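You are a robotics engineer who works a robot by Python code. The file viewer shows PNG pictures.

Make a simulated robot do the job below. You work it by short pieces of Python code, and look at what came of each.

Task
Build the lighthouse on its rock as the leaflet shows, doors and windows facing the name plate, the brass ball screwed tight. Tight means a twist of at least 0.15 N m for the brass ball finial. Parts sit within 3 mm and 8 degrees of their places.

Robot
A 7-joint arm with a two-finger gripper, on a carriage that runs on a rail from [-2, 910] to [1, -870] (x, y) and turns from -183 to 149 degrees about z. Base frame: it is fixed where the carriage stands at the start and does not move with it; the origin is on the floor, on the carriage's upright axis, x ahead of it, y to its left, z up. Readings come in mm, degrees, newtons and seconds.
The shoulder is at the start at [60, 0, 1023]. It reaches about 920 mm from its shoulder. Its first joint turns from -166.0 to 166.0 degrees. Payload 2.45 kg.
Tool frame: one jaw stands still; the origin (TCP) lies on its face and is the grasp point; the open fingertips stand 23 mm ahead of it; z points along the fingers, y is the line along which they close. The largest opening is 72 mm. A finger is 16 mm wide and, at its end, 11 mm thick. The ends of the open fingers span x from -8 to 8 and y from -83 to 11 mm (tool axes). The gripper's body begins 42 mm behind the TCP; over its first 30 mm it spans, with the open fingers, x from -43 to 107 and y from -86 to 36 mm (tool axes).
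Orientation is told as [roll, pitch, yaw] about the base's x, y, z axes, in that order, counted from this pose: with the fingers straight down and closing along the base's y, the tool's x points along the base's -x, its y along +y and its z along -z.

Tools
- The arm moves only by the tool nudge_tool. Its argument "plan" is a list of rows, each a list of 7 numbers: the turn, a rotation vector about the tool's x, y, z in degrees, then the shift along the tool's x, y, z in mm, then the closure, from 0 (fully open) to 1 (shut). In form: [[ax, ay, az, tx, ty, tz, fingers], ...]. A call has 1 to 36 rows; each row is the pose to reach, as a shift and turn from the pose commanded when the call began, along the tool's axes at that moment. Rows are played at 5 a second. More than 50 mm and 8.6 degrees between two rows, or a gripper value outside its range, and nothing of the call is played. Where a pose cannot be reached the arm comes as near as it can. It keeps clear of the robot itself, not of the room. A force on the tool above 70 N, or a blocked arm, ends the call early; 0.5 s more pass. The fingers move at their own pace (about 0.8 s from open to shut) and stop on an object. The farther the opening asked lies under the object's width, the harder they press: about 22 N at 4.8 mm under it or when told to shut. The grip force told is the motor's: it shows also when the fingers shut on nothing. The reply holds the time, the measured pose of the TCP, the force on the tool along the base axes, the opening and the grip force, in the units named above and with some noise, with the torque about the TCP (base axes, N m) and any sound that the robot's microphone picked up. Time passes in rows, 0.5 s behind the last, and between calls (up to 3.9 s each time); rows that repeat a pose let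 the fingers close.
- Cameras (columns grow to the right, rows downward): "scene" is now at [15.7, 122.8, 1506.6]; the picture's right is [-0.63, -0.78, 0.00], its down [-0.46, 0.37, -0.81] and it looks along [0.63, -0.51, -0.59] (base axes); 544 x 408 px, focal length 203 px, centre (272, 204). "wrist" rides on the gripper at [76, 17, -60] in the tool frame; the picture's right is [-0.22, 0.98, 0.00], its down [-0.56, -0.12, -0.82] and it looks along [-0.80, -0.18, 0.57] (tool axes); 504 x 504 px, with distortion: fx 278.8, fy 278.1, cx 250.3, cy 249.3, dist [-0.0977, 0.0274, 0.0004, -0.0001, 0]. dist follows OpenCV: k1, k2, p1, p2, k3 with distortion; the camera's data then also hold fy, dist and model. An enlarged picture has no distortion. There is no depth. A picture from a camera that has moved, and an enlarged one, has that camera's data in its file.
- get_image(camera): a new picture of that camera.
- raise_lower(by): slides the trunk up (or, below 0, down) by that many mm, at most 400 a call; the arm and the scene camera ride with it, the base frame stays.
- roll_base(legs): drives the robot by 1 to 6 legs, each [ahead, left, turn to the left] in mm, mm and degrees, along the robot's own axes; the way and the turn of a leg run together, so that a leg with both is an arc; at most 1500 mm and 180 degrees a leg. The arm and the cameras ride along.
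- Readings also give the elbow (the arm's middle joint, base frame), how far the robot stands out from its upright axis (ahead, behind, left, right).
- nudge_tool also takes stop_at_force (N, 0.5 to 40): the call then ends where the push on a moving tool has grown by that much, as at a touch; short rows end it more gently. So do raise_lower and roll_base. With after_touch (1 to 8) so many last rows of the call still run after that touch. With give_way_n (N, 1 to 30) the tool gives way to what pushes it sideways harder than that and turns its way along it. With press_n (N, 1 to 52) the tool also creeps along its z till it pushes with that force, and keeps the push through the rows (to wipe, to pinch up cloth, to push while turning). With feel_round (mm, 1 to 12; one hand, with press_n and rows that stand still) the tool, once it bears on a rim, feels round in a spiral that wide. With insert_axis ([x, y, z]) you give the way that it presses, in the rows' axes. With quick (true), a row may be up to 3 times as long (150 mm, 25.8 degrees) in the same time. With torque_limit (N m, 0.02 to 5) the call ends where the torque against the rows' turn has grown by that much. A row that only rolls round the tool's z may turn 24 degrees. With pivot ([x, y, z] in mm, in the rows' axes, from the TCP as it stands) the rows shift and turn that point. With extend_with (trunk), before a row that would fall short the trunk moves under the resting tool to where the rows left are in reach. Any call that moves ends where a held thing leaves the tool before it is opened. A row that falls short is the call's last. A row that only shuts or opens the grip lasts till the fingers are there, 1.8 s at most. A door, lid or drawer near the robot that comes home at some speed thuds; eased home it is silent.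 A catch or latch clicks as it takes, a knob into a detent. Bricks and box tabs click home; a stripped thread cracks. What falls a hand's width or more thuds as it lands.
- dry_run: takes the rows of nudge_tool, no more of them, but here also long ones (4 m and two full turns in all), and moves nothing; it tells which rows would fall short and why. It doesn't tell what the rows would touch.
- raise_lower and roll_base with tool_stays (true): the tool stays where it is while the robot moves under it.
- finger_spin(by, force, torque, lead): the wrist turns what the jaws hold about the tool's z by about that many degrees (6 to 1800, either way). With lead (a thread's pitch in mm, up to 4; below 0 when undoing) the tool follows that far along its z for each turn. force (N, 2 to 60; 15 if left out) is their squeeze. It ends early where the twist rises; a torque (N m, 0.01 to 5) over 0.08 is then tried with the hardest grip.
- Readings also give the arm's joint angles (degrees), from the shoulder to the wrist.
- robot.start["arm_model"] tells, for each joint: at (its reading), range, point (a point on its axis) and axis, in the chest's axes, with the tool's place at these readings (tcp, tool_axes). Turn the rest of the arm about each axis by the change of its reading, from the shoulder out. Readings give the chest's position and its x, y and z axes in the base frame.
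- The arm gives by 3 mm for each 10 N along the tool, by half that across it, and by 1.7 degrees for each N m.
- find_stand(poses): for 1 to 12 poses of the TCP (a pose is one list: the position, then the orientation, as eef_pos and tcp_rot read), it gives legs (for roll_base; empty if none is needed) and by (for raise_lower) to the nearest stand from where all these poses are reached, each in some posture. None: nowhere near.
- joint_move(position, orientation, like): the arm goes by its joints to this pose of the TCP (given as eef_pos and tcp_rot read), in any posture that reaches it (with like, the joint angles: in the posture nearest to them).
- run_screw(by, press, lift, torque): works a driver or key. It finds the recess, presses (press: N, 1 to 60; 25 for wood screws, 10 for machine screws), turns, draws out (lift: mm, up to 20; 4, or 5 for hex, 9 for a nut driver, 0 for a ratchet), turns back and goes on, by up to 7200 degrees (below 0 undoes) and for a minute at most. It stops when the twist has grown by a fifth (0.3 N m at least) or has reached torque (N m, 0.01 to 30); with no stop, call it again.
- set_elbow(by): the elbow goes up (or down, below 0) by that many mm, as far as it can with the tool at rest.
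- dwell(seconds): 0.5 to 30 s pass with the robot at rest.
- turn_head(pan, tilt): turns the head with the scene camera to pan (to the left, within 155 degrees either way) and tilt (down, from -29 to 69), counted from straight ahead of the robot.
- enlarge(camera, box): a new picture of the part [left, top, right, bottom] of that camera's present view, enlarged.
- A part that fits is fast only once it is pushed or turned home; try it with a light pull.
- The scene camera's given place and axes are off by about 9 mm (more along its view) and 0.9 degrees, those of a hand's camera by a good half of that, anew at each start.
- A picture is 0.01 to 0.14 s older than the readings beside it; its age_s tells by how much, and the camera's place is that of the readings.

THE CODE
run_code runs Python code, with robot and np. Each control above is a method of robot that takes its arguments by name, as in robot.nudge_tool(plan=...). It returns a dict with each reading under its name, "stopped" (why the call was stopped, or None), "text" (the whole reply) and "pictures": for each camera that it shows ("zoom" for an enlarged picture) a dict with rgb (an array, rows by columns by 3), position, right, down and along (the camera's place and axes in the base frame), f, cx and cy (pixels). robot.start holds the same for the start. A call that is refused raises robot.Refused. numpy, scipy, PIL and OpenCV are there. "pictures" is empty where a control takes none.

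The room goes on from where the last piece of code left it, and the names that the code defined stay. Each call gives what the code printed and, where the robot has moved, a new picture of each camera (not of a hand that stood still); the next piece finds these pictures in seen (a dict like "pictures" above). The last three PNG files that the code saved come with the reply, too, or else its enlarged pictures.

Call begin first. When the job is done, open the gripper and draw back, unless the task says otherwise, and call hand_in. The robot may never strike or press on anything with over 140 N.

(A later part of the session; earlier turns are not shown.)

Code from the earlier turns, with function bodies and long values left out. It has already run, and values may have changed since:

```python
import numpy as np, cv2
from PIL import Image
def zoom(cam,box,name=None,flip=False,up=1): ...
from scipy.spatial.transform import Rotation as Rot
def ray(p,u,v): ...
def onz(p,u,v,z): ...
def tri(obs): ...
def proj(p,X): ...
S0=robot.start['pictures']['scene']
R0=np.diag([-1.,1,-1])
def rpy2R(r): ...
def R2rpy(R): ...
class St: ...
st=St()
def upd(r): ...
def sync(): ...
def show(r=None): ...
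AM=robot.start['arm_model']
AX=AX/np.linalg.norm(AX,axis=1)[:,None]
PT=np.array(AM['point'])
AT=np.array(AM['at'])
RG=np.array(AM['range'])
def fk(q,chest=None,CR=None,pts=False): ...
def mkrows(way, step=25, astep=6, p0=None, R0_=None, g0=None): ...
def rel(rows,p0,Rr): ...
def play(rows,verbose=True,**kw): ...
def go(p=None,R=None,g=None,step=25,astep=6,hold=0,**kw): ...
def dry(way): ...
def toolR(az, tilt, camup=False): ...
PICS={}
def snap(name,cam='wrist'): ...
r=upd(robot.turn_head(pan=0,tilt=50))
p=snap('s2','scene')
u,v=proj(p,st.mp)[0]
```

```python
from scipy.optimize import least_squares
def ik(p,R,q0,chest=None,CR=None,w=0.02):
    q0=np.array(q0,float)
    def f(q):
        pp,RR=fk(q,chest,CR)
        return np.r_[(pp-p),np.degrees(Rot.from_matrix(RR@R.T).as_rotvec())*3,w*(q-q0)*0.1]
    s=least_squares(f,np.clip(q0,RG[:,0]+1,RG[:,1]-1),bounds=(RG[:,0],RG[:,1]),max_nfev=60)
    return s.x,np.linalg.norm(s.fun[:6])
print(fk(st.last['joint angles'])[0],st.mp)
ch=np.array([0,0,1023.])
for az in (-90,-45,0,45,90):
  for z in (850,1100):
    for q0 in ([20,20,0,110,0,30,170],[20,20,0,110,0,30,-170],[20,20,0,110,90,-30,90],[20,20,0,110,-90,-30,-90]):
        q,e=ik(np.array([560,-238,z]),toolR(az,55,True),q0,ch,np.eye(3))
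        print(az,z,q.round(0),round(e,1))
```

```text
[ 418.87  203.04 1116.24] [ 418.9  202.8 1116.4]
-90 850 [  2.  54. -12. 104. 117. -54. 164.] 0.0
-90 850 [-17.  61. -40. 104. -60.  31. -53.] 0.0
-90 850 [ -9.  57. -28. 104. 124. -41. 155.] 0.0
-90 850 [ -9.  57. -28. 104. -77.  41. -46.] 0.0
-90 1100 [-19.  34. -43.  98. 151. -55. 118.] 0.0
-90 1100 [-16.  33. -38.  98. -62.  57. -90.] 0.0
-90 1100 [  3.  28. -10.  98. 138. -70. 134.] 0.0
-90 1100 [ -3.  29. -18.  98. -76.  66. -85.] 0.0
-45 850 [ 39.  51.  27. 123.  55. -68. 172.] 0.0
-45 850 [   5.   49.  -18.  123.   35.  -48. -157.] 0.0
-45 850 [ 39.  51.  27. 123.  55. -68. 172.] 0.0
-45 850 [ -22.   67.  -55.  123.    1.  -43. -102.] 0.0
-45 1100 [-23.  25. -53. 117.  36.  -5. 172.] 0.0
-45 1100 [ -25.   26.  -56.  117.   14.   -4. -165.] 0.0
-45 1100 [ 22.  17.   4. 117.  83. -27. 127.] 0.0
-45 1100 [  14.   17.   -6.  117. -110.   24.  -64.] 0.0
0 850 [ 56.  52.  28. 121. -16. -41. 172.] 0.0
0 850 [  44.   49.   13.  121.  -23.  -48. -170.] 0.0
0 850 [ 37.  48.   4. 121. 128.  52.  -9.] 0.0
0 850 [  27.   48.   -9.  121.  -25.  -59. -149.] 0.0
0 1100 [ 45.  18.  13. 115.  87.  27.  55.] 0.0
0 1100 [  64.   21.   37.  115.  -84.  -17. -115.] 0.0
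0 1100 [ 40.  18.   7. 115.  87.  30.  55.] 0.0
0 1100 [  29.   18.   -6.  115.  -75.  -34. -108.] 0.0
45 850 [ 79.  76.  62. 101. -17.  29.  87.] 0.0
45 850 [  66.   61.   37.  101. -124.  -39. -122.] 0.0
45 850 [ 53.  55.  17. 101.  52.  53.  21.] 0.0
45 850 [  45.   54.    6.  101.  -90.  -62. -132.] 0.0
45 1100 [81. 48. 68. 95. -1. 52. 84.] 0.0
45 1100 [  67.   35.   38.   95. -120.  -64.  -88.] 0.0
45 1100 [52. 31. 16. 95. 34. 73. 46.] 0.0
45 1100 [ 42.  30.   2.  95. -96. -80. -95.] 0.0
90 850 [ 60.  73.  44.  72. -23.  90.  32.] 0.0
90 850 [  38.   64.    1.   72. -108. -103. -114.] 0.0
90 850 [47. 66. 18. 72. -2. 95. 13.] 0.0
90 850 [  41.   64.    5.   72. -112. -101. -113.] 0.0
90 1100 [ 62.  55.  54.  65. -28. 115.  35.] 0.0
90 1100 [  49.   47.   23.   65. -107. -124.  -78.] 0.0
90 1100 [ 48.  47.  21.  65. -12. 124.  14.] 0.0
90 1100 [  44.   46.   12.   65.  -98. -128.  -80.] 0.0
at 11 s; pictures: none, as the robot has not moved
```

```python
S1=PICS['s1'];S2=PICS['s2']
print('leaflet top L',tri([(S0,147,184.5),(S2,300,110)]))
def snap(name,cam='wrist',box=None):
    if box is None:
        r=robot.get_image(camera=cam); p=r['pictures'][cam]
    else:
        r=robot.enlarge(camera=cam,box=[int(round(b)) for b in box]); p=r['pictures']['zoom']
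    p=dict(p); p['tp']=st.mp.copy(); p['tR']=st.mR.copy(); p['cam']=cam
    PICS[name]=p; return p
def save(p,fn,up=1,rot=0):
    im=p['rgb'] if isinstance(p,dict) else p
    im=np.ascontiguousarray(np.rot90(im,rot))
    if up!=1: im=cv2.resize(im,None,fx=up,fy=up,interpolation=cv2.INTER_CUBIC)
    Image.fromarray(im).save(fn)
go([400,100,1150],toolR(0,0),hold=3)
print('err',st.mp-st.p)
r=upd(robot.dwell(seconds=1)); show(); print(robot.get_image(camera='wrist').keys())
dry([([450,0,1150],toolR(270,0,True),0),([480,-50,1150],toolR(270,55,True),0)])
```

```text
leaflet top L (array([ 868.12,   67.28, 1090.66]), [1.95, 1.95])
t 16.0 pos [400.0, 101.8, 1147.1] rot [-0.2, -0.5, -0.3] F [-0.3, 0.4, -0.4] M [-0.02, -0.01, -0.01] gap 72.1 gf 0.1 stopped None
   q [7.6, 0.8, 24.7, 113.9, -22.3, 76.6, -4.0] elbow [103.7, 8.9, 1429.1]
err [ 0.   1.8 -2.9]
t 17.0 pos [400.0, 101.8, 1147.0] rot [-0.2, -0.5, -0.3] F [-0.4, 1.2, 0.1] M [0.01, 0.03, -0.01] gap 72.1 gf 0.1 stopped None
   q [7.6, 0.8, 24.7, 114.0, -22.3, 76.6, -4.0] elbow [103.7, 8.9, 1429.1]
dict_keys(['stopped', 'text', 'taken', 'pictures'])
every row is in reach
at 17 s; pictures: scene, wrist
```

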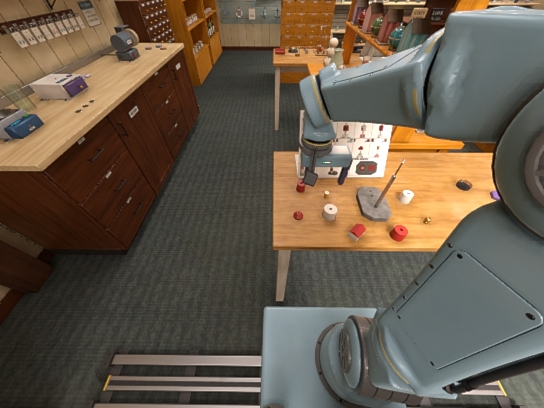

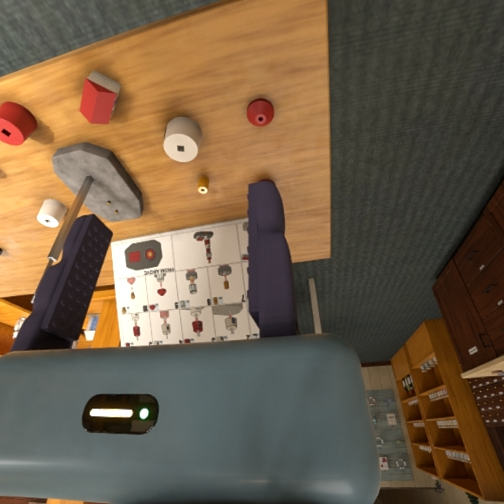

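```python
def err(p,R): return st.mp-np.array(p), np.degrees(Rot.from_matrix(st.mR@R.T).as_rotvec())
def fix(p,R,tol=0.35,atol=0.2,n=4,v=False,**kw):
    for i in range(n):
        e,a=err(p,R)
        if v: print('  e',e,a)
        if np.linalg.norm(e)<tol and np.linalg.norm(a)<atol: break
        sync(); play([(np.array(p,float),R,st.grip)]*2,verbose=False,**kw)
    sync()
    return err(p,R)
T=np.array([400,100,1150.]);RT=toolR(0,0)
print(fix(T,RT,v=True))
for d in ([1,0,0],[-1,0,0],[0,1,0],[0,-1,0],[0,0,1],[0,0,-1],[0,0,-20],[0,0,20],[0,-50,0],[0,50,0]):
    a=st.mp.copy(); go(st.p+np.array(d),verbose=False,hold=1); print(d,st.mp-a,err(st.p,st.R))
```

```text
e [ 0.   1.8 -3. ] [-0.2 -0.5 -0.3]
  e [0.  0.1 0.8] [-0.2 -0.   0.3]
  e [-0.7  0.4  0.1] [0.2 0.3 0.2]
  e [-0.7  0.3  0. ] [0.2 0.3 0.2]
(array([ 0. , -0.5, -2. ]), array([-0.4, -0.2, -0.6]))
[1, 0, 0] [2.  0.6 1.8] (array([1. , 0.6, 1.8]), array([0., 0., 0.]))
[-1, 0, 0] [0.  0.  0.1] (array([2. , 0.6, 1.9]), array([0., 0., 0.]))
[0, 1, 0] [-0.8  0.5 -2.6] (array([ 1.2,  0.1, -0.7]), array([0., 0., 0.]))
[0, -1, 0] [-0.7 -1.4  0.6] (array([ 0.5, -0.3, -0.1]), array([0., 0., 0.]))
[0, 0, 1] [1.9 0.7 1.1] (array([2.4, 0.4, 0. ]), array([0., 0., 0.]))
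[0, 0, -1] [-0.3 -0.2 -0.6] (array([2.1, 0.2, 0.4]), array([0., 0., 0.]))
[0, 0, -20] [  0.7   0.7 -20.6] (array([ 2.8,  0.9, -0.2]), array([ 0. ,  0.1, -0. ]))
[0, 0, 20] [-1.7 -1.2 20.2] (array([ 1.1, -0.3,  0. ]), array([0., 0., 0.]))
[0, -50, 0] [  0.3 -48.7  -1.5] (array([ 1.4,  1. , -1.5]), array([ 0.1, -0. ,  0.2]))
[0, 50, 0] [-2.  50.9 -0.7] (array([-0.6,  1.9, -2.2]), array([-0.1,  0. ,  0.1]))
at 26 s; pictures: scene, wrist
```

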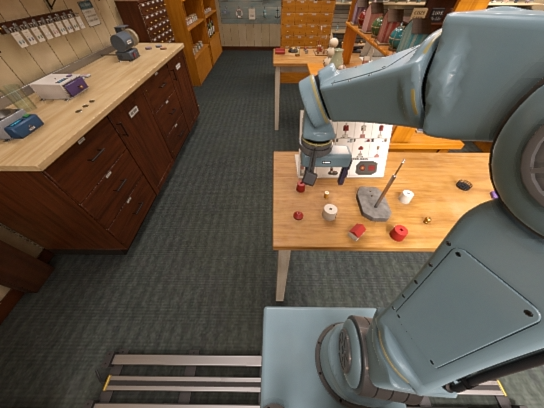

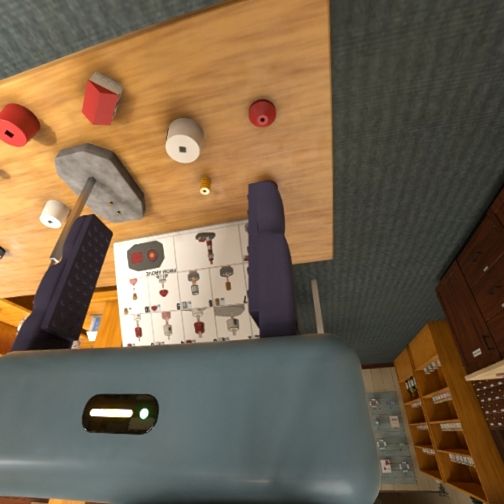

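```python
def line(tag=''):
    print(tag,'t',st.last['time'],'e',st.mp-st.p,np.degrees(Rot.from_matrix(st.mR@st.R.T).as_rotvec()),'q',st.last['joint angles'],'ch',st.last['chest position'],'F',st.last['ft_force'])
line()
for i in range(3):
    upd(robot.dwell(seconds=0.5)); line('dwell')
for i in range(4):
    play([(st.p,st.R,0)],verbose=False); line('zero1')
for i in range(2):
    play([(st.p,st.R,0)]*10,verbose=False); line('zero10')
for i in range(8):
    go(st.p+[0,0,-0.5],verbose=False); line('-z.5')
for i in range(8):
    go(st.p+[0.5,0,0],verbose=False); line('+x.5')
```

```text
t 25.7 e [-0.6  1.9 -2.2] [-0.1  0.   0.1] q [6.9, 1.1, 24.1, 113.7, -22.7, 76.9, -3.4] ch [-0.3, -0.4, 1023.5] F [-0.2, 0.4, -0.2]
dwell t 26.2 e [-0.7  1.8 -2.2] [-0.1  0.   0.1] q [6.9, 1.1, 24.1, 113.8, -22.6, 76.9, -3.6] ch [-0.4, -0.3, 1023.5] F [-0.2, -0.3, 0.5]
dwell t 26.7 e [-0.7  1.8 -2.2] [-0.1  0.   0.1] q [6.9, 1.1, 24.1, 113.8, -22.6, 76.9, -3.6] ch [-0.4, -0.3, 1023.5] F [-0.8, 0.1, 0.1]
dwell t 27.2 e [-0.7  1.8 -2.2] [-0.1  0.   0.1] q [6.9, 1.1, 24.1, 113.8, -22.6, 76.9, -3.6] ch [-0.4, -0.3, 1023.5] F [0.2, -0.6, 0.2]
zero1 t 27.4 e [-0.7  1.8 -2.2] [-0.1  0.   0.1] q [6.9, 1.1, 24.1, 113.8, -22.6, 76.9, -3.6] ch [-0.4, -0.3, 1023.5] F [-0.3, -0.5, 0.3]
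zero1 t 27.7 e [-0.7  1.8 -2.2] [-0.1  0.   0.1] q [6.9, 1.1, 24.1, 113.8, -22.6, 76.9, -3.6] ch [-0.4, -0.3, 1023.5] F [-0.1, 0.3, -0.2]
zero1 t 28.0 e [-0.7  1.8 -2.2] [-0.1  0.   0.1] q [6.9, 1.1, 24.1, 113.8, -22.6, 76.9, -3.6] ch [-0.4, -0.3, 1023.5] F [-0.1, -0.4, -0.7]
zero1 t 28.3 e [-0.7  1.8 -2.2] [-0.1  0.   0.1] q [6.9, 1.1, 24.1, 113.8, -22.6, 76.9, -3.6] ch [-0.4, -0.3, 1023.5] F [0.1, 0.3, 0.4]
zero10 t 30.4 e [-0.7  1.8 -2.2] [-0.1  0.   0.1] q [6.9, 1.1, 24.1, 113.8, -22.6, 76.9, -3.6] ch [-0.4, -0.3, 1023.5] F [0.2, 0.8, 0.2]
zero10 t 32.5 e [-0.7  1.8 -2.2] [-0.1  0.   0.1] q [6.9, 1.1, 24.1, 113.8, -22.6, 76.9, -3.6] ch [-0.4, -0.3, 1023.5] F [0.5, -0.2, 1.2]
-z.5 t 32.9 e [-0.6  2.1 -1.1] [-0.1  0.   0.1] q [6.9, 1.0, 24.1, 113.9, -22.5, 76.9, -3.6] ch [-0.5, -0.3, 1023.5] F [-0.1, 0.8, 0.0]
-z.5 t 33.2 e [-0.5  2.1 -0.6] [-0.1  0.   0.1] q [6.9, 1.0, 24.1, 113.9, -22.5, 76.9, -3.6] ch [-0.4, -0.3, 1023.5] F [0.4, -0.1, -0.5]
-z.5 t 33.5 e [-0.4  2.1 -0.1] [-0.1  0.   0.1] q [6.9, 1.0, 24.1, 113.9, -22.5, 76.9, -3.6] ch [-0.4, -0.3, 1023.5] F [0.4, 0.2, 0.0]
-z.5 t 33.9 e [0.6 0.9 0.2] [-0.1  0.   0.1] q [7.0, 0.9, 24.0, 114.0, -22.5, 76.9, -3.8] ch [-0.4, -0.3, 1023.5] F [-0.1, 1.1, -0.4]
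-z.5 t 34.2 e [0.6 0.9 0.7] [-0.1  0.   0.1] q [7.0, 0.9, 24.0, 114.0, -22.5, 76.9, -3.8] ch [-0.4, -0.3, 1023.5] F [-0.2, 0.1, 0.1]
-z.5 t 34.6 e [0.8 0.6 1.4] [-0.1  0.   0.1] q [7.0, 1.1, 24.0, 113.8, -22.6, 76.9, -3.8] ch [-0.3, -0.3, 1023.5] F [0.0, -0.6, -0.4]
-z.5 t 35.3 e [0.3 0.1 1. ] [-0.1  0.   0.1] q [7.0, 1.0, 24.0, 114.1, -22.5, 76.6, -3.7] ch [-0.3, -0.3, 1023.5] F [0.3, -0.2, -0.7]
-z.5 t 35.7 e [0.4 1.5 0.5] [-0.1  0.   0.1] q [7.0, 1.1, 24.0, 114.2, -22.4, 76.4, -3.6] ch [-0.4, -0.3, 1023.5] F [-0.5, 0.7, 0.8]
+x.5 t 36.0 e [-0.2  1.5  0.5] [-0.1  0.   0.1] q [7.0, 1.1, 24.0, 114.2, -22.4, 76.4, -3.6] ch [-0.4, -0.3, 1023.5] F [-0.1, -0.3, -0.5]
+x.5 t 36.5 e [ 0.2 -0.6 -0.6] [-0.1  0.   0.1] q [7.0, 1.2, 23.9, 114.1, -22.5, 76.4, -3.7] ch [-0.3, -0.4, 1023.5] F [0.0, 0.0, 0.0]
+x.5 t 37.0 e [ 0.6 -0.1 -0.8] [-0.1  0.   0.1] q [6.9, 1.2, 24.0, 114.1, -22.5, 76.4, -3.5] ch [-0.4, -0.3, 1023.5] F [-0.2, -0.8, 0.4]
+x.5 t 37.5 e [ 0.3 -1.   0. ] [-0.1  0.   0.1] q [7.0, 1.4, 23.9, 113.9, -22.5, 76.4, -3.7] ch [-0.3, -0.4, 1023.5] F [0.3, -1.2, 0.8]
+x.5 t 37.8 e [-0.3 -1.   0.1] [-0.1  0.   0.1] q [7.0, 1.4, 23.9, 113.9, -22.5, 76.4, -3.7] ch [-0.4, -0.3, 1023.5] F [-0.6, 0.1, 0.0]
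+x.5 t 38.3 e [ 1.6  1.7 -0.6] [-0.1  0.   0.1] q [6.9, 1.6, 23.9, 113.7, -22.6, 76.4, -3.5] ch [-0.3, -0.3, 1023.5] F [0.0, 0.0, 0.3]
+x.5 t 38.8 e [ 1.9  0.  -0.3] [-0.1  0.   0.1] q [6.9, 1.7, 23.9, 113.6, -22.7, 76.5, -3.5] ch [-0.3, -0.3, 1023.5] F [-1.3, -0.8, 0.0]
+x.5 t 39.2 e [ 2.1  0.3 -0.1] [-0.1  0.   0.1] q [6.9, 1.8, 23.9, 113.4, -22.8, 76.5, -3.5] ch [-0.3, -0.3, 1023.5] F [-0.7, 0.3, -1.3]
at 39 s; pictures: scene, wrist
```

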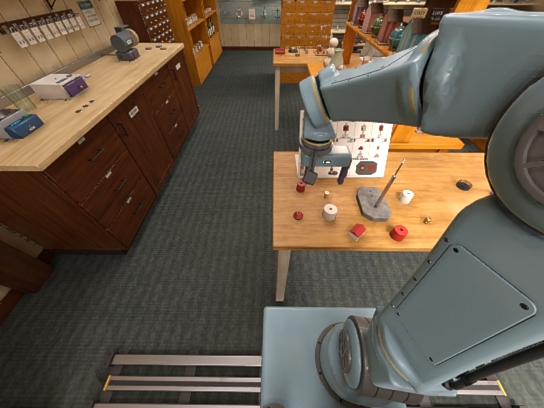

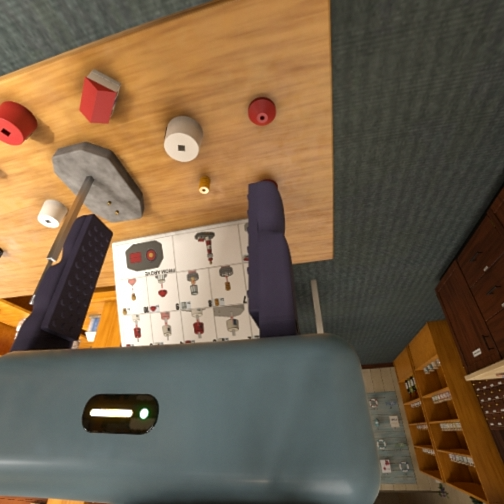

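```python
def line(tag=''):
    print(tag,'t',st.last['time'],'e',st.mp-st.p,np.degrees(Rot.from_matrix(st.mR@st.R.T).as_rotvec()))
base=st.p.copy()
for d,step in ((3,3),(10,1),(10,10)):
  for i in range(4):
    go(base+[0,0,-d],step=step,verbose=False); line(f'down {d} {step}')
    go(base,step=step,verbose=False); line(f'  up {d} {step}')
for i in range(4):
    go(base+[0,0,-10],step=2,verbose=False,stop_at_force=5); line('down saf')
    go(base,step=2,verbose=False,stop_at_force=5); line('  up saf')
```

```text
down 3 3 t 39.8 e [2.4 1.2 0.4] [-0.1  0.   0.1]
  up 3 3 t 40.2 e [ 1.3 -0.8  0.3] [-0.1  0.   0.1]
down 3 3 t 40.7 e [ 1.5 -1.8  0.8] [-0.1  0.   0.1]
  up 3 3 t 41.2 e [1.6 0.  0.5] [-0.1  0.   0.1]
down 3 3 t 41.7 e [ 2.4 -0.3  2. ] [-0.1  0.   0.1]
  up 3 3 t 42.2 e [0.7 0.7 1.8] [-0.1  0.   0.1]
down 3 3 t 42.8 e [1.  0.4 1.3] [-0.1  0.   0.1]
  up 3 3 t 43.4 e [2.7 1.3 1.2] [-0.1  0.   0.1]
down 10 1 t 45.6 e [1.  0.3 0.2] [-0.1  0.   0.1]
  up 10 1 t 47.9 e [0.9 1.8 1.3] [-0.1  0.   0.1]
down 10 1 t 50.2 e [1.9 0.9 1.2] [-0.1  0.   0.1]
  up 10 1 t 52.7 e [0.8 0.3 1. ] [-0.1  0.   0.1]
down 10 1 t 54.8 e [0.8 0.2 2.3] [-0.1  0.   0.1]
  up 10 1 t 56.9 e [-0.3  0.6  0.6] [-0.1  0.   0.1]
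down 10 1 t 59.2 e [ 1.1  0.8 -1. ] [-0.1  0.   0.1]
  up 10 1 t 61.7 e [-0.3  1.3  0.4] [-0.1  0.   0.1]
down 10 10 t 62.2 e [-0.5  2.7  0.7] [-0.1  0.   0.1]
  up 10 10 t 62.8 e [0.5 3.  1.6] [-0.1  0.   0.1]
down 10 10 t 63.5 e [0.6 3.  0.3] [-0.1  0.   0.1]
  up 10 10 t 64.0 e [ 1.1  3.  -0.3] [-0.1  0.   0.1]
down 10 10 t 64.6 e [ 1.3  1.7 -0.2] [-0.1  0.   0.1]
  up 10 10 t 65.2 e [-1.2  3.1  0.7] [-0.1  0.   0.1]
down 10 10 t 65.8 e [ 0.3  1.4 -0.1] [-0.1  0.   0.1]
  up 10 10 t 66.4 e [0.5 2.5 0.4] [-0.1  0.   0.1]
down saf t 67.7 e [-0.1  0.6  0.6] [-0.1  0.   0.1]
  up saf t 69.1 e [0.5 2.1 2.8] [-0.1  0.   0.1]
down saf t 70.5 e [ 1.9 -0.2  0.1] [-0.1  0.1  0.1]
  up saf t 71.8 e [ 1.3  1.1 -0.1] [-0.1  0.   0.1]
down saf t 73.1 e [0.6 1.5 0.1] [-0.1  0.   0.1]
  up saf t 74.5 e [0.  0.5 1.4] [-0.1  0.   0.1]
down saf t 75.9 e [0.2 0.9 1.4] [-0.1  0.   0.1]
  up saf t 77.3 e [-0.9  0.5 -0.9] [-0.1  0.   0.1]
at 77 s; pictures: scene, wrist
```

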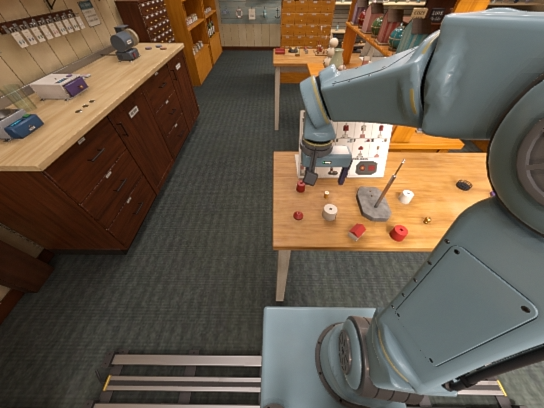

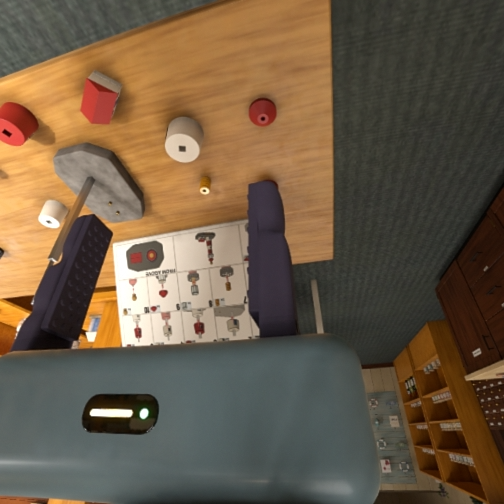

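```python
def play(rows,verbose=True,**kw):
    for i in range(0,len(rows),36):
        ch=rows[i:i+36]
        r=upd(robot.nudge_tool(plan=rel(ch,st.p,st.R),**kw))
        st.grip=ch[-1][2]
        extra=r['text'].split('time:')[0].strip()
        if extra: print('TEXT:',extra[:700])
        if r['stopped'] or any(k in kw for k in('press_n','give_way_n')):
            sync()
            if r['stopped']: break
        else:
            st.p,st.R=ch[-1][0].copy(),ch[-1][1].copy()
            e=np.linalg.norm(st.p-st.mp)
            if e>6: print('!! off by',st.mp-st.p); break
    if verbose: show()
    return r
st.p=st.p+np.array([0.8,1.1,0.7])
def rpys(R): return [float(a) for a in R2rpy(R)]
def survey(name,boxes=((0,0,504,504),)):
    snap(name)
    for i,b in enumerate([(20,40,250,270),(250,40,480,270),(130,0,380,250)]): snap(f'{name}_{i}',box=b)
survey('c0')
go([450,0,1150],toolR(270,0,True)); survey('c1')
go([520,-50,1140],toolR(270,55,True)); survey('c2')
p=PICS['c2'];z=PICS['c2_0']
print({k:v for k,v in p.items() if k!='rgb'});print({k:v for k,v in z.items() if k!='rgb'})
save(PICS['c2_0'],'a.png',2);save(PICS['c2_1'],'b.png',2)
```

```text
t 80.8 pos [449.5, -2.1, 1149.1] rot [0.1, 0.1, 90.4] F [1.0, 0.3, 0.0] M [-0.01, 0.01, 0.01] gap 72.1 gf 0.0 stopped None
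   q [16.8, 5.8, 18.1, 107.8, -24.3, 78.8, -110.8] elbow [138.7, -9.9, 1426.9]
t 83.2 pos [519.5, -50.0, 1142.2] rot [-0.4, 54.9, 89.8] F [0.3, 0.0, 0.4] M [-0.03, -0.01, 0.01] gap 72.1 gf 0.1 stopped None
   q [-1.4, 20.7, 13.8, 102.8, -88.9, 100.9, -84.8] elbow [236.5, 15.6, 1392.5]
{'position': array([ 502.4,  -44.8, 1236.9]), 'right': array([-0.98,  0.12, -0.18]), 'down': array([0.12, 0.99, 0.01]), 'along': array([ 0.18, -0.01, -0.98]), 'f': 278.8, 'cx': 250.3, 'cy': 249.3, 'fy': 278.1, 'dist': array([-0.1 ,  0.03,  0.  , -0.  ,  0.  ]), 'model': 'radial', 'age_s': 0.067, 'tp': array([ 519.5,  -50. , 1142.2]), 'tR': array([[-0.  , -1.  ,  0.  ],
       [-0.58, -0.  , -0.82],
       [ 0.82, -0.  , -0.57]]), 'cam': 'wrist'}
{'position': array([ 502.4,  -44.8, 1236.9]), 'right': array([-0.98,  0.12, -0.18]), 'down': array([0.12, 0.99, 0.01]), 'along': array([ 0.18, -0.01, -0.98]), 'f': 558.6, 'cx': 504.4, 'cy': 459.8, 'age_s': 0.067, 'tp': array([ 519.5,  -50. , 1142.2]), 'tR': array([[-0.  , -1.  ,  0.  ],
       [-0.58, -0.  , -0.82],
       [ 0.82, -0.  , -0.57]]), 'cam': 'wrist'}
at 83 s; pictures: scene, wrist, a.png, b.png
```

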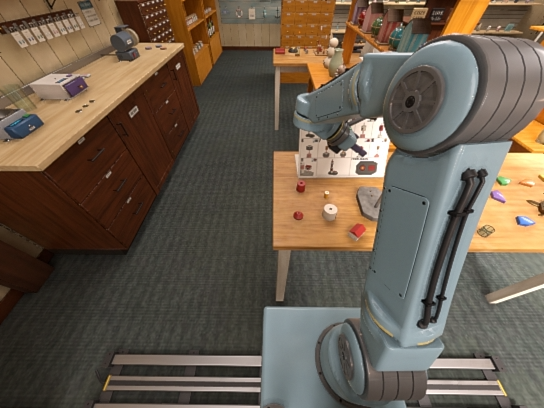

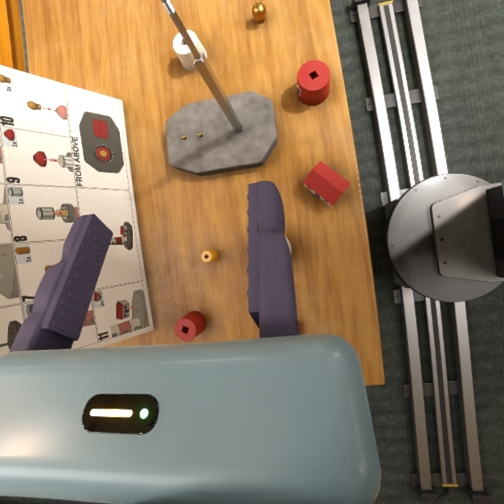

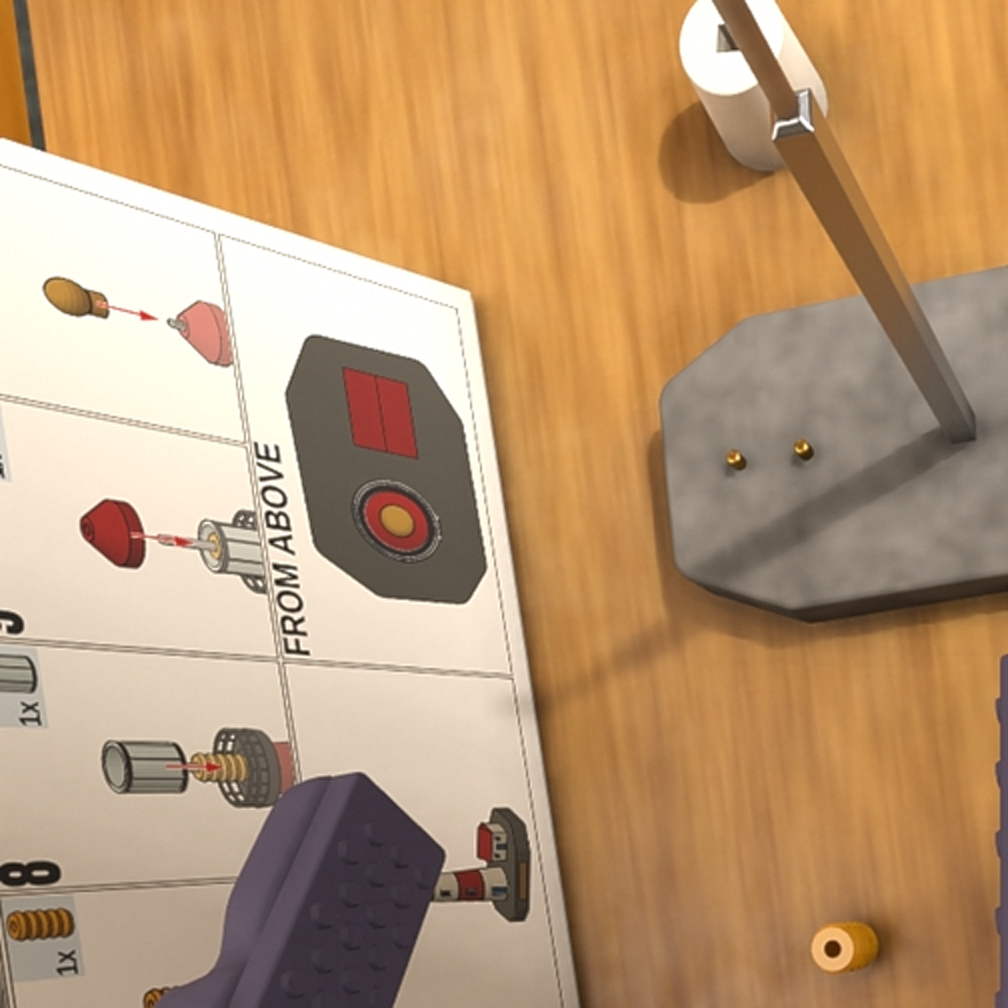

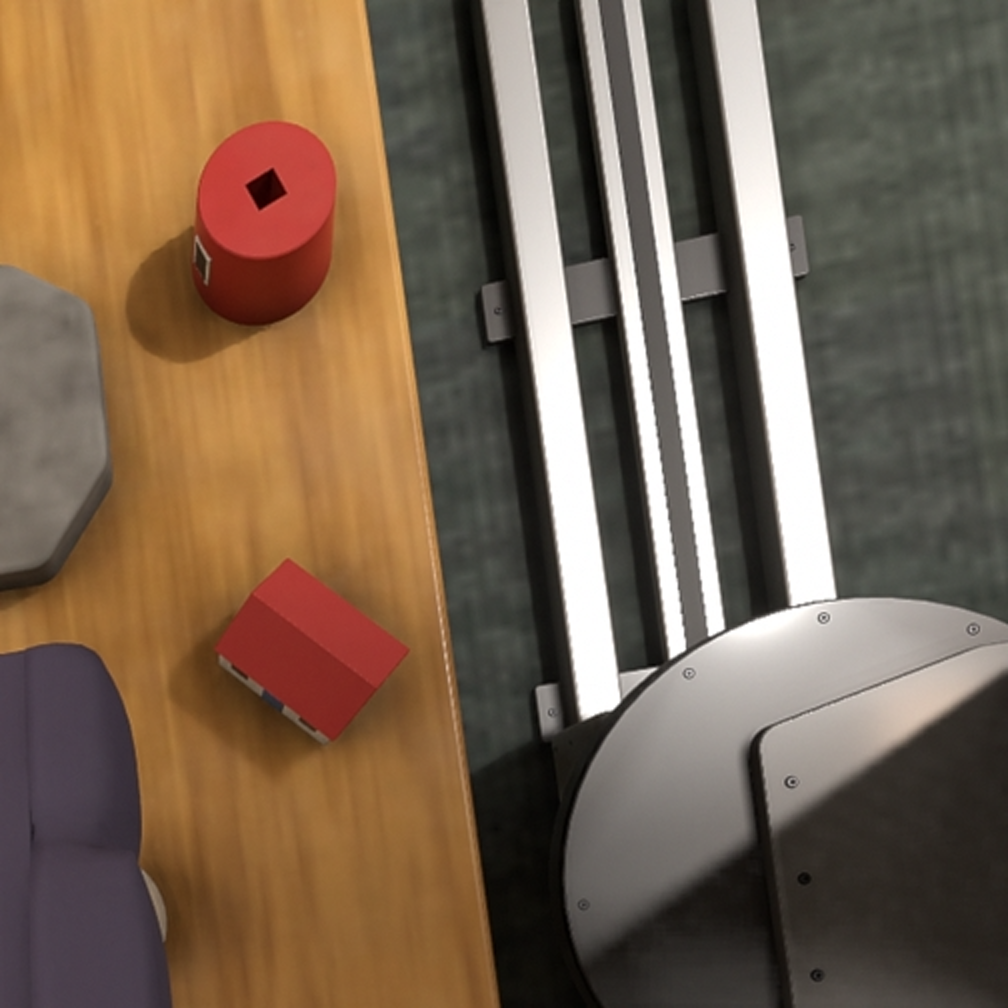

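```python
def goq(p,R,**kw):
    return go(p,R,verbose=False,hold=1,**kw)
goq([520,120,1140],toolR(300,60,True)); survey('c3'); show()
goq([520,-100,1150],toolR(225,25,True)); survey('c4'); show()
goq([480,-250,1150],toolR(180,25,True)); survey('c5'); show()
goq([500,-350,1150],toolR(135,35,True)); survey('c6'); show()
goq([520,-400,1150],toolR(90,55,True)); survey('c7'); show()
save(np.hstack([PICS[k]['rgb'] for k in('c3','c4')]),'a.png');save(np.hstack([PICS[k]['rgb'] for k in('c5','c6')]),'b.png')
```

```text
t 85.2 pos [519.6, 119.5, 1141.2] rot [-0.3, 60.1, 120.1] F [0.1, -0.4, 0.9] M [-0.04, 0.02, -0.01] gap 72.1 gf 0.1 stopped None
   q [-16.5, 21.0, 22.4, 106.3, -98.6, 98.9, -83.4] elbow [224.9, 62.6, 1388.2]
t 88.7 pos [522.5, -99.9, 1148.2] rot [0.0, 24.6, 45.2] F [0.5, 0.8, 0.1] M [0.0, -0.02, 0.01] gap 72.1 gf 0.0 stopped None
   q [14.5, 24.0, 13.6, 85.0, -58.0, 108.9, -77.4] elbow [255.8, -38.5, 1377.8]
t 90.7 pos [480.7, -248.3, 1148.2] rot [0.2, 24.7, 0.1] F [0.3, -0.3, -0.4] M [0.01, -0.01, 0.04] gap 72.1 gf 0.1 stopped None
   q [27.4, 29.4, 1.2, 75.4, -52.5, 120.6, -66.8] elbow [267.8, -105.5, 1358.0]
!! off by [-5.1 28.3 -1.5]
t 92.6 pos [494.9, -321.7, 1148.5] rot [1.0, 32.0, -31.4] F [0.1, -0.2, -0.5] M [0.0, -0.02, 0.0] gap 72.1 gf 0.1 stopped None
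   q [34.6, 44.4, -3.6, 49.6, -74.2, 164.2, -80.4] elbow [314.6, -179.0, 1289.2]
!! off by [-25.9  78.1  -0.2]
t 93.1 pos [494.1, -321.9, 1149.8] rot [1.2, 32.0, -32.1] F [0.4, -0.8, 0.0] M [0.02, -0.03, 0.01] gap 72.1 gf 0.1 stopped None
   q [36.8, 44.4, 1.7, 49.6, -76.7, 164.4, -77.9] elbow [309.8, -185.2, 1286.9]
at 93 s; pictures: scene, wrist, a.png, b.png
```

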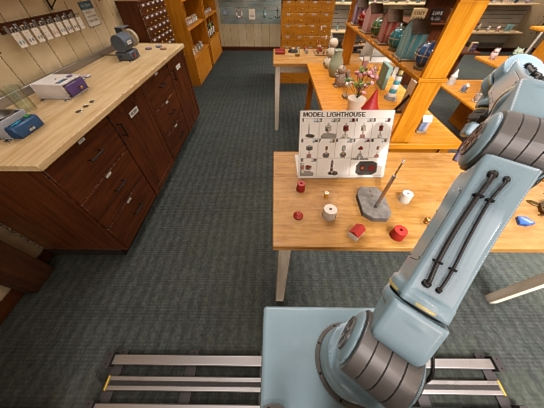

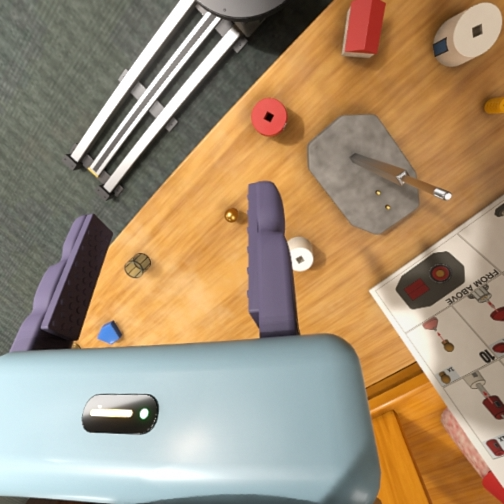

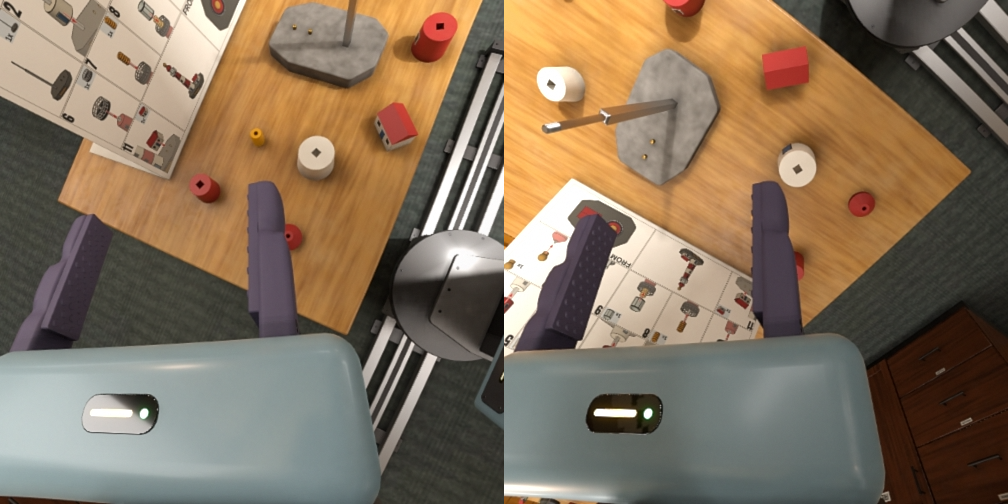

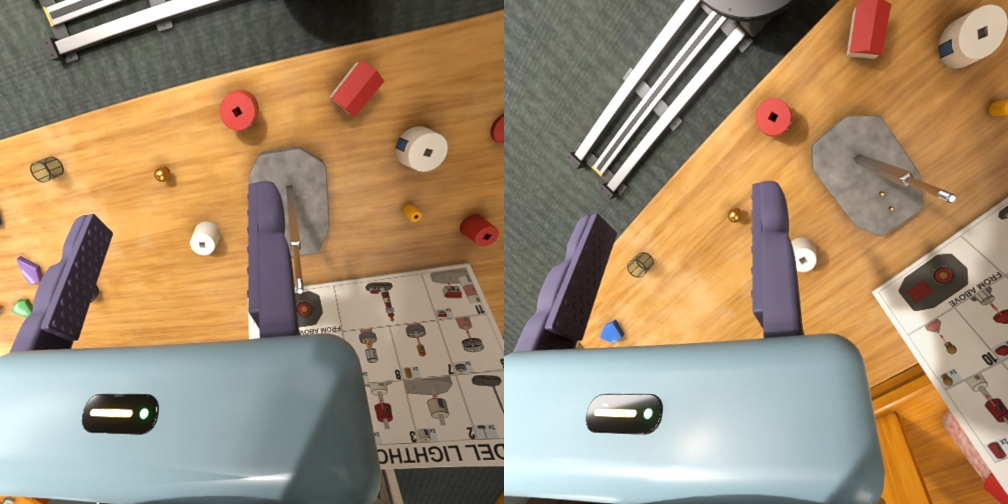

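```python
print(st.last['text'])
sync()
class Short(Exception): pass
def check(rows):
    # dry-run (subsampled to <=36 rows)
    idx=np.unique(np.linspace(0,len(rows)-1,min(36,len(rows))).round().astype(int))
    r=robot.dry_run(plan=rel([rows[i] for i in idx],st.p,st.R))
    return r['text']
def play(rows,verbose=True,chk=True,**kw):
    if chk and (np.linalg.norm(rows[-1][0]-st.p)>15 or len(rows)>4):
        t=check(rows)
        if not t.startswith('every row is in reach'): raise Short(t)
    for i in range(0,len(rows),36):
        ch=rows[i:i+36]
        r=upd(robot.nudge_tool(plan=rel(ch,st.p,st.R),**kw))
        st.grip=ch[-1][2]
        ex=[l for l in r['text'].split('\n') if not l.startswith(('time:','eef_pos','tcp_rot','ft_force','moment','finger_gap','grasp_force','joint angles','elbow','trunk travel','robot x','stands out','chest','head pan','joints allow'))]
        if ex: print('TEXT:',' | '.join(ex)[:700])
        if r['stopped'] or any(k in kw for k in('press_n','give_way_n')):
            sync()
            if r['stopped']: break
        else:
            st.p,st.R=ch[-1][0].copy(),ch[-1][1].copy()
            e=np.linalg.norm(st.p-st.mp)
            if e>7:
                d=st.mp-st.p; sync(); show(); raise Short('off by %s'%d)
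    if verbose: show()
    return r
goq([480,-250,1150],toolR(180,15,True)); show()
goq([400,-400,1150],toolR(120,20,True)); survey('c8'); show()
goq([420,-400,1150],toolR(70,35,True)); survey('c9'); show()
save(np.hstack([PICS[k]['rgb'] for k in('c8','c9')]),'a.png')
```

```text
time: 93.1
eef_pos: [494.1, -321.9, 1149.8]
tcp_rot: [1.2, 32.0, -32.1]
ft_force: [0.4, -0.8, 0.0]
moment: [0.02, -0.03, 0.01]
finger_gap: 72.1
grasp_force: 0.1
joint angles: [36.8, 44.4, 1.7, 49.6, -76.7, 164.4, -77.9]
elbow: [309.8, -185.2, 1286.9]
out of reach, approached as far as the arm can: row 1 (row 1: joint 6 at its end (1 is at the shoulder); short by 6.0 mm and 5.0 degrees)
joints allow a turn about the tool's z of: [250.0, -100.0]
trunk travel left (down, up): [-506.0, 84.0]
robot x, y, heading: [-3.1, 1.1, 0.1]
stands out: [639.0, 228.0, 1120.0, 1080.0]
chest position: [-0.7, -0.3, 1025.4]
chest axes: [[1.0, -0.0001, 0.0004], [0.0001, 1.0, 0.0003], [-0.0004, -0.0003, 1.0]]
head pan, tilt: [-0.1, 50.0]
t 95.0 pos [480.7, -250.3, 1147.2] rot [-0.2, 15.0, 0.3] F [0.0, 0.1, -0.4] M [0.01, 0.0, 0.01] gap 72.1 gf 0.0 stopped None
   q [37.2, 25.8, 13.8, 80.4, -46.2, 106.9, -56.4] elbow [231.2, -118.4, 1374.8]
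t 97.8 pos [399.9, -400.5, 1150.5] rot [0.1, 20.1, -60.0] F [0.8, 0.2, -0.5] M [-0.01, -0.02, 0.0] gap 72.1 gf 0.1 stopped None
   q [51.1, 34.3, 0.6, 65.2, -40.6, 124.8, -34.2] elbow [224.6, -203.1, 1335.7]
t 99.9 pos [420.4, -399.2, 1151.4] rot [0.1, 35.0, -110.1] F [-0.6, 0.4, -0.2] M [-0.04, 0.01, 0.01] gap 72.1 gf 0.2 stopped None
   q [51.2, 36.2, -10.6, 66.2, -12.3, 126.8, 4.1] elbow [220.7, -212.2, 1328.3]
at 100 s; pictures: scene, wrist, a.png
```

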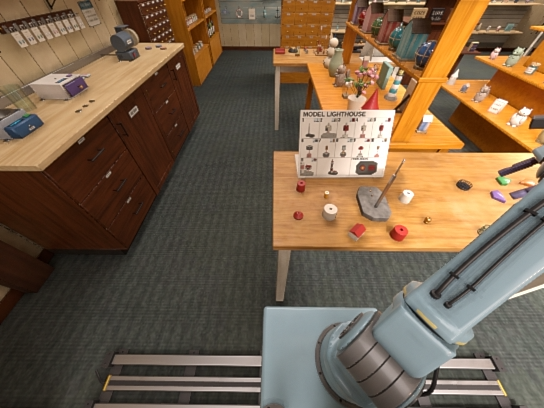

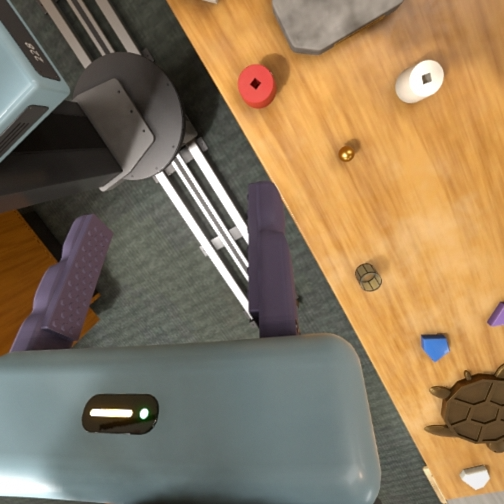

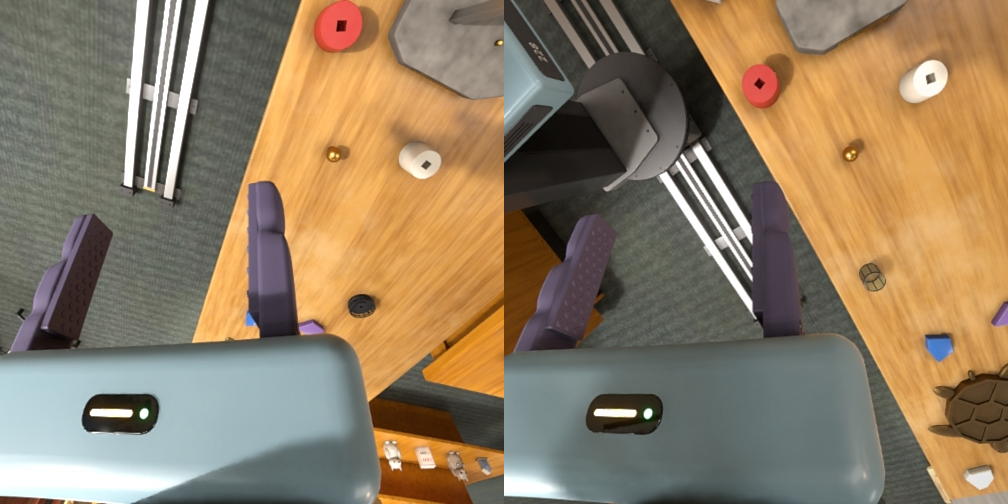

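```python
snap('s3','scene')
snap('s3_0','scene',(285,100,405,190));snap('s3_1','scene',(280,170,380,245));snap('s3_2','scene',(345,160,465,250))
sift=cv2.SIFT_create(contrastThreshold=0.015)
FE={}
def feats(name):
    if name not in FE:
        p=PICS[name]; g=cv2.cvtColor(p['rgb'],cv2.COLOR_RGB2GRAY)
        k,d=sift.detectAndCompute(g,None)
        uv=np.array([a.pt for a in k]) if k else np.zeros((0,2))
        FE[name]=(uv,d,np.array([a.size for a in k]))
    return FE[name]
def camrays(p,uv,off=0.5):
    uv=np.asarray(uv,float).reshape(-1,2)+off
    if p.get('dist') is not None:
        K=np.array([[p['f'],0,p['cx']],[0,p.get('fy',p['f']),p['cy']],[0,0,1]])
        xy=cv2.undistortPoints(uv.reshape(-1,1,2),K,np.array(p['dist'])).reshape(-1,2)
    else: xy=(uv-[p['cx'],p['cy']])/p['f']
    return np.c_[xy,np.ones(len(xy))]
def camR(p):
    M=np.array([p['right'],p['down'],p['along']]).T
    U,_,Vt=np.linalg.svd(M); return U@Vt
def pairmatch(a,b,gate=14):
    pa,pb=PICS[a],PICS[b]
    ua,da,sa=feats(a);ub,db,sb=feats(b)
    if len(ua)<5 or len(ub)<5: return []
    m=cv2.BFMatcher().knnMatch(da,db,k=2)
    m=[x[0] for x in m if x[0].distance<0.75*x[1].distance]
    if not m: return []
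    ia=np.array([x.queryIdx for x in m]);ib=np.array([x.trainIdx for x in m])
    ra=camrays(pa,ua[ia])@camR(pa).T;rb=camrays(pb,ub[ib])@camR(pb).T
    out=[]
    oa,ob=pa['position'],pb['position']
    for i in range(len(m)):
        A=np.c_[ra[i],-rb[i]]; s=np.linalg.lstsq(A,ob-oa,rcond=None)[0]
        xa=oa+ra[i]*s[0];xb=ob+rb[i]*s[1]
        X=(xa+xb)/2
        if s.min()>120 and np.linalg.norm(xa-xb)<gate and 780<X[2]<1120 and 360<X[0]<1000:
            out.append((a,ia[i],b,ib[i],X))
    return out
names=[k for k in PICS if '_' in k and not k.startswith('c7')]
M=[]
for i,a in enumerate(names):
    for b in names[i+1:]:
        if a.split('_')[0]==b.split('_')[0]: continue
        M+=pairmatch(a,b)
print(len(M))
from collections import Counter
print(Counter((m[0].split('_')[0],m[2].split('_')[0]) for m in M))
```

```text
3066
Counter({('c2', 'c4'): 289, ('c5', 'c6'): 259, ('c2', 'c3'): 243, ('c5', 'c9'): 195, ('c0', 'c3'): 177, ('c3', 'c4'): 177, ('c2', 'c5'): 172, ('c6', 'c9'): 162, ('c8', 'c9'): 158, ('c5', 'c8'): 121, ('c4', 'c5'): 109, ('c3', 's3'): 108, ('c6', 'c8'): 107, ('c0', 'c4'): 106, ('c2', 'c6'): 98, ('c2', 'c9'): 72, ('c4', 'c6'): 66, ('c0', 'c2'): 63, ('c3', 'c5'): 63, ('c2', 'c8'): 52, ('c1', 'c4'): 46, ('c3', 'c6'): 41, ('c1', 'c3'): 31, ('c0', 'c5'): 24, ('c2', 's3'): 20, ('c0', 'c1'): 19, ('c4', 'c9'): 17, ('c0', 's3'): 13, ('c1', 's3'): 10, ('c0', 'c6'): 9, ('c4', 'c8'): 6, ('c5', 's3'): 6, ('c1', 'c5'): 5, ('c3', 'c9'): 5, ('c9', 's3'): 5, ('c0', 'c9'): 4, ('c4', 's3'): 4, ('c8', 's3'): 2, ('c3', 'c8'): 1, ('c6', 's3'): 1})
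at 100 s; pictures: 165_zoom.png, 166_zoom.png, 167_zoom.png
```

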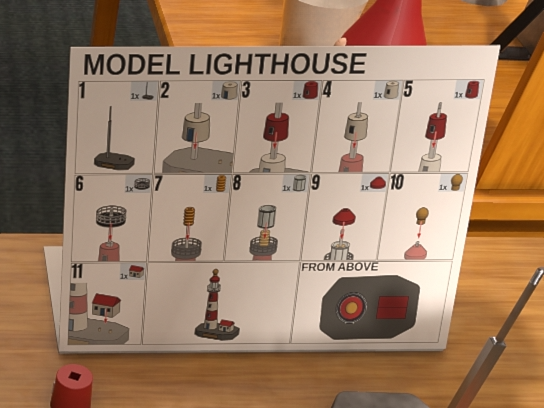

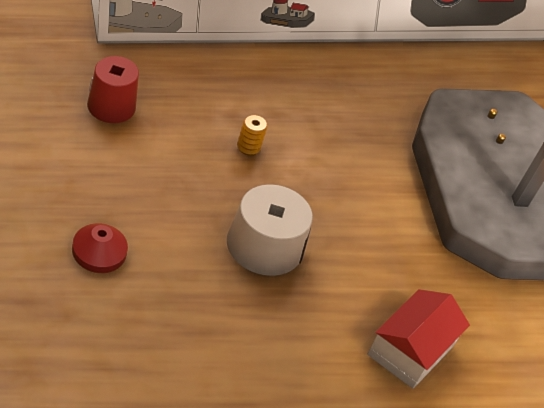

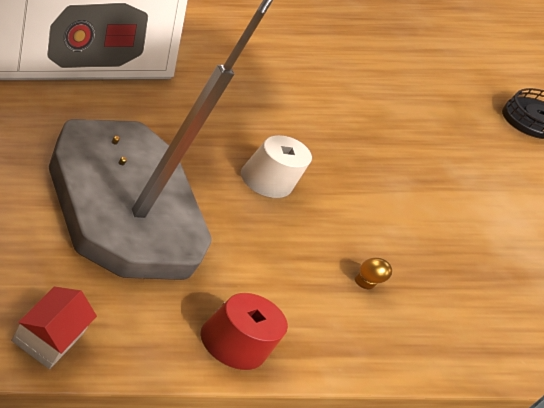

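```python
def tracks_from(M):
    par={}
    def find(x):
        while par.setdefault(x,x)!=x:
            par[x]=par[par[x]]; x=par[x]
        return x
    def key(a,i):
        u=FE[a][0][i]; return (a,round(u[0],1),round(u[1],1))
    for a,i,b,j,X in M: par[find(key(a,i))]=find(key(b,j))
    T={}
    for x in list(par): T.setdefault(find(x),[]).append(x)
    out=[]
    for t in T.values():
        if len({x[0] for x in t})==len(t): out.append(t)
    return out
def build(T):
    obs=[(k,x) for k,t in enumerate(T) for x in t]
    D=dict(ti=np.array([o[0] for o in obs]),n=len(T))
    D['ray']=np.array([camrays(PICS[x[0]],x[1:],off=0.25)[0] for _,x in obs])
    D['f']=np.array([PICS[x[0]]['f'] for _,x in obs])
    views=sorted({x[0].split('_')[0] for _,x in obs}); D['views']=views
    D['vi']=np.array([views.index(x[0].split('_')[0]) for _,x in obs])
    first={x[0].split('_')[0]:x[0] for _,x in obs}
    D['VR']=np.array([camR(PICS[first[v]]) for v in views]); D['VP']=np.array([PICS[first[v]]['position'] for v in views])
    D['sc']=np.array([PICS[first[v]]['cam']=='scene' for v in views])
    return D
def resid(x,D,ret=False,per=True):
    nv=len(D['views'])
    c=np.where(D['sc'][:,None],x[6:12],x[:6])
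    pv=x[12:].reshape(nv,6) if per else np.zeros((nv,6))
    c=c+pv
    R=D['VR']@Rot.from_rotvec(np.radians(c[:,3:])).as_matrix()
    P=D['VP']+np.einsum('vij,vj->vi',D['VR'],c[:,:3])
    Ro=R[D['vi']];Po=P[D['vi']]
    d=np.einsum('oij,oj->oi',Ro,D['ray']);d/=np.linalg.norm(d,axis=1)[:,None]
    Mx=np.eye(3)-d[:,:,None]*d[:,None,:]
    A=np.zeros((D['n'],3,3));b=np.zeros((D['n'],3))
    np.add.at(A,D['ti'],Mx);np.add.at(b,D['ti'],np.einsum('oij,oj->oi',Mx,Po))
    X=np.linalg.solve(A+1e-9*np.eye(3),b[:,:,None])[:,:,0]
    cc=np.einsum('oji,oj->oi',Ro,X[D['ti']]-Po)
    e=(cc[:,:2]/cc[:,2:]-D['ray'][:,:2])*D['f'][:,None]
    if ret: return e,X
    return np.r_[e.ravel(),(pv/np.array([.15,.15,.15,.05,.05,.05])).ravel()*1.0,x[:3]/5,x[6:9]/9]
T=tracks_from(M);print(len(T))
D=build(T)
x=np.zeros(12+6*len(D['views']))
for it,th in enumerate((4,2,1.5,1.5)):
    s=least_squares(resid,x,args=(D,),loss='soft_l1',f_scale=0.7);x=s.x
    e,X=resid(x,D,True);en=np.linalg.norm(e,axis=1)
    print(len(T),x[:12],np.median(en))
    bad=np.zeros(D['n'],bool);bad[D['ti'][en>th]]=True
    if it<3: T=[t for t,b in zip(T,bad) if not b];D=build(T)
print(D['views']);print(x[12:].reshape(-1,6))
cov=np.linalg.inv(s.jac.T@s.jac);print(np.sqrt(np.diag(cov))[:12])
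tab=X[(X[:,2]<815)&(X[:,0]<740)];print(len(tab),np.percentile(tab[:,2],[10,25,50,75,90]))
XC=x.copy()
```

```text
622
622 [-2.49 -2.23 -9.11 -0.47 -0.12  0.76  4.21 27.33  7.6   1.96 -0.89 -0.95] 0.47240407749449825
537 [-0.76 -1.55 -5.88 -0.29 -0.24  0.68 -5.92 19.88  9.7   1.46 -0.39 -0.83] 0.3474855556616159
494 [-0.53 -1.52 -5.62 -0.28 -0.24  0.63 -5.18 20.42 10.61  1.47 -0.41 -0.91] 0.3049552466840688
468 [-0.51 -1.58 -5.69 -0.29 -0.25  0.64 -2.37 20.69 11.44  1.51 -0.55 -0.87] 0.2787704765918986
['c0', 'c1', 'c2', 'c3', 'c4', 'c5', 'c6', 'c8', 'c9', 's3']
[[-0.04  0.07 -0.   -0.04 -0.01  0.01]
 [-0.01 -0.02 -0.03  0.06 -0.03  0.01]
 [-0.   -0.04 -0.66  0.03  0.02 -0.01]
 [-0.06  0.05  0.29 -0.11 -0.08 -0.02]
 [ 0.14 -0.04  0.    0.02  0.15  0.04]
 [ 0.02  0.07 -0.03 -0.04 -0.02  0.06]
 [ 0.01 -0.08  0.54  0.02  0.1  -0.05]
 [-0.07 -0.01  0.04 -0.03 -0.13 -0.08]
 [ 0.04  0.   -0.12  0.03  0.09  0.  ]
 [-0.    0.    0.    0.   -0.   -0.  ]]
[0.3  0.43 0.82 0.05 0.06 0.08 3.01 1.49 1.78 0.11 0.18 0.12]
235 [794.21 796.28 797.42 799.16 802.65]
at 100 s; pictures: none, as the robot has not moved
```

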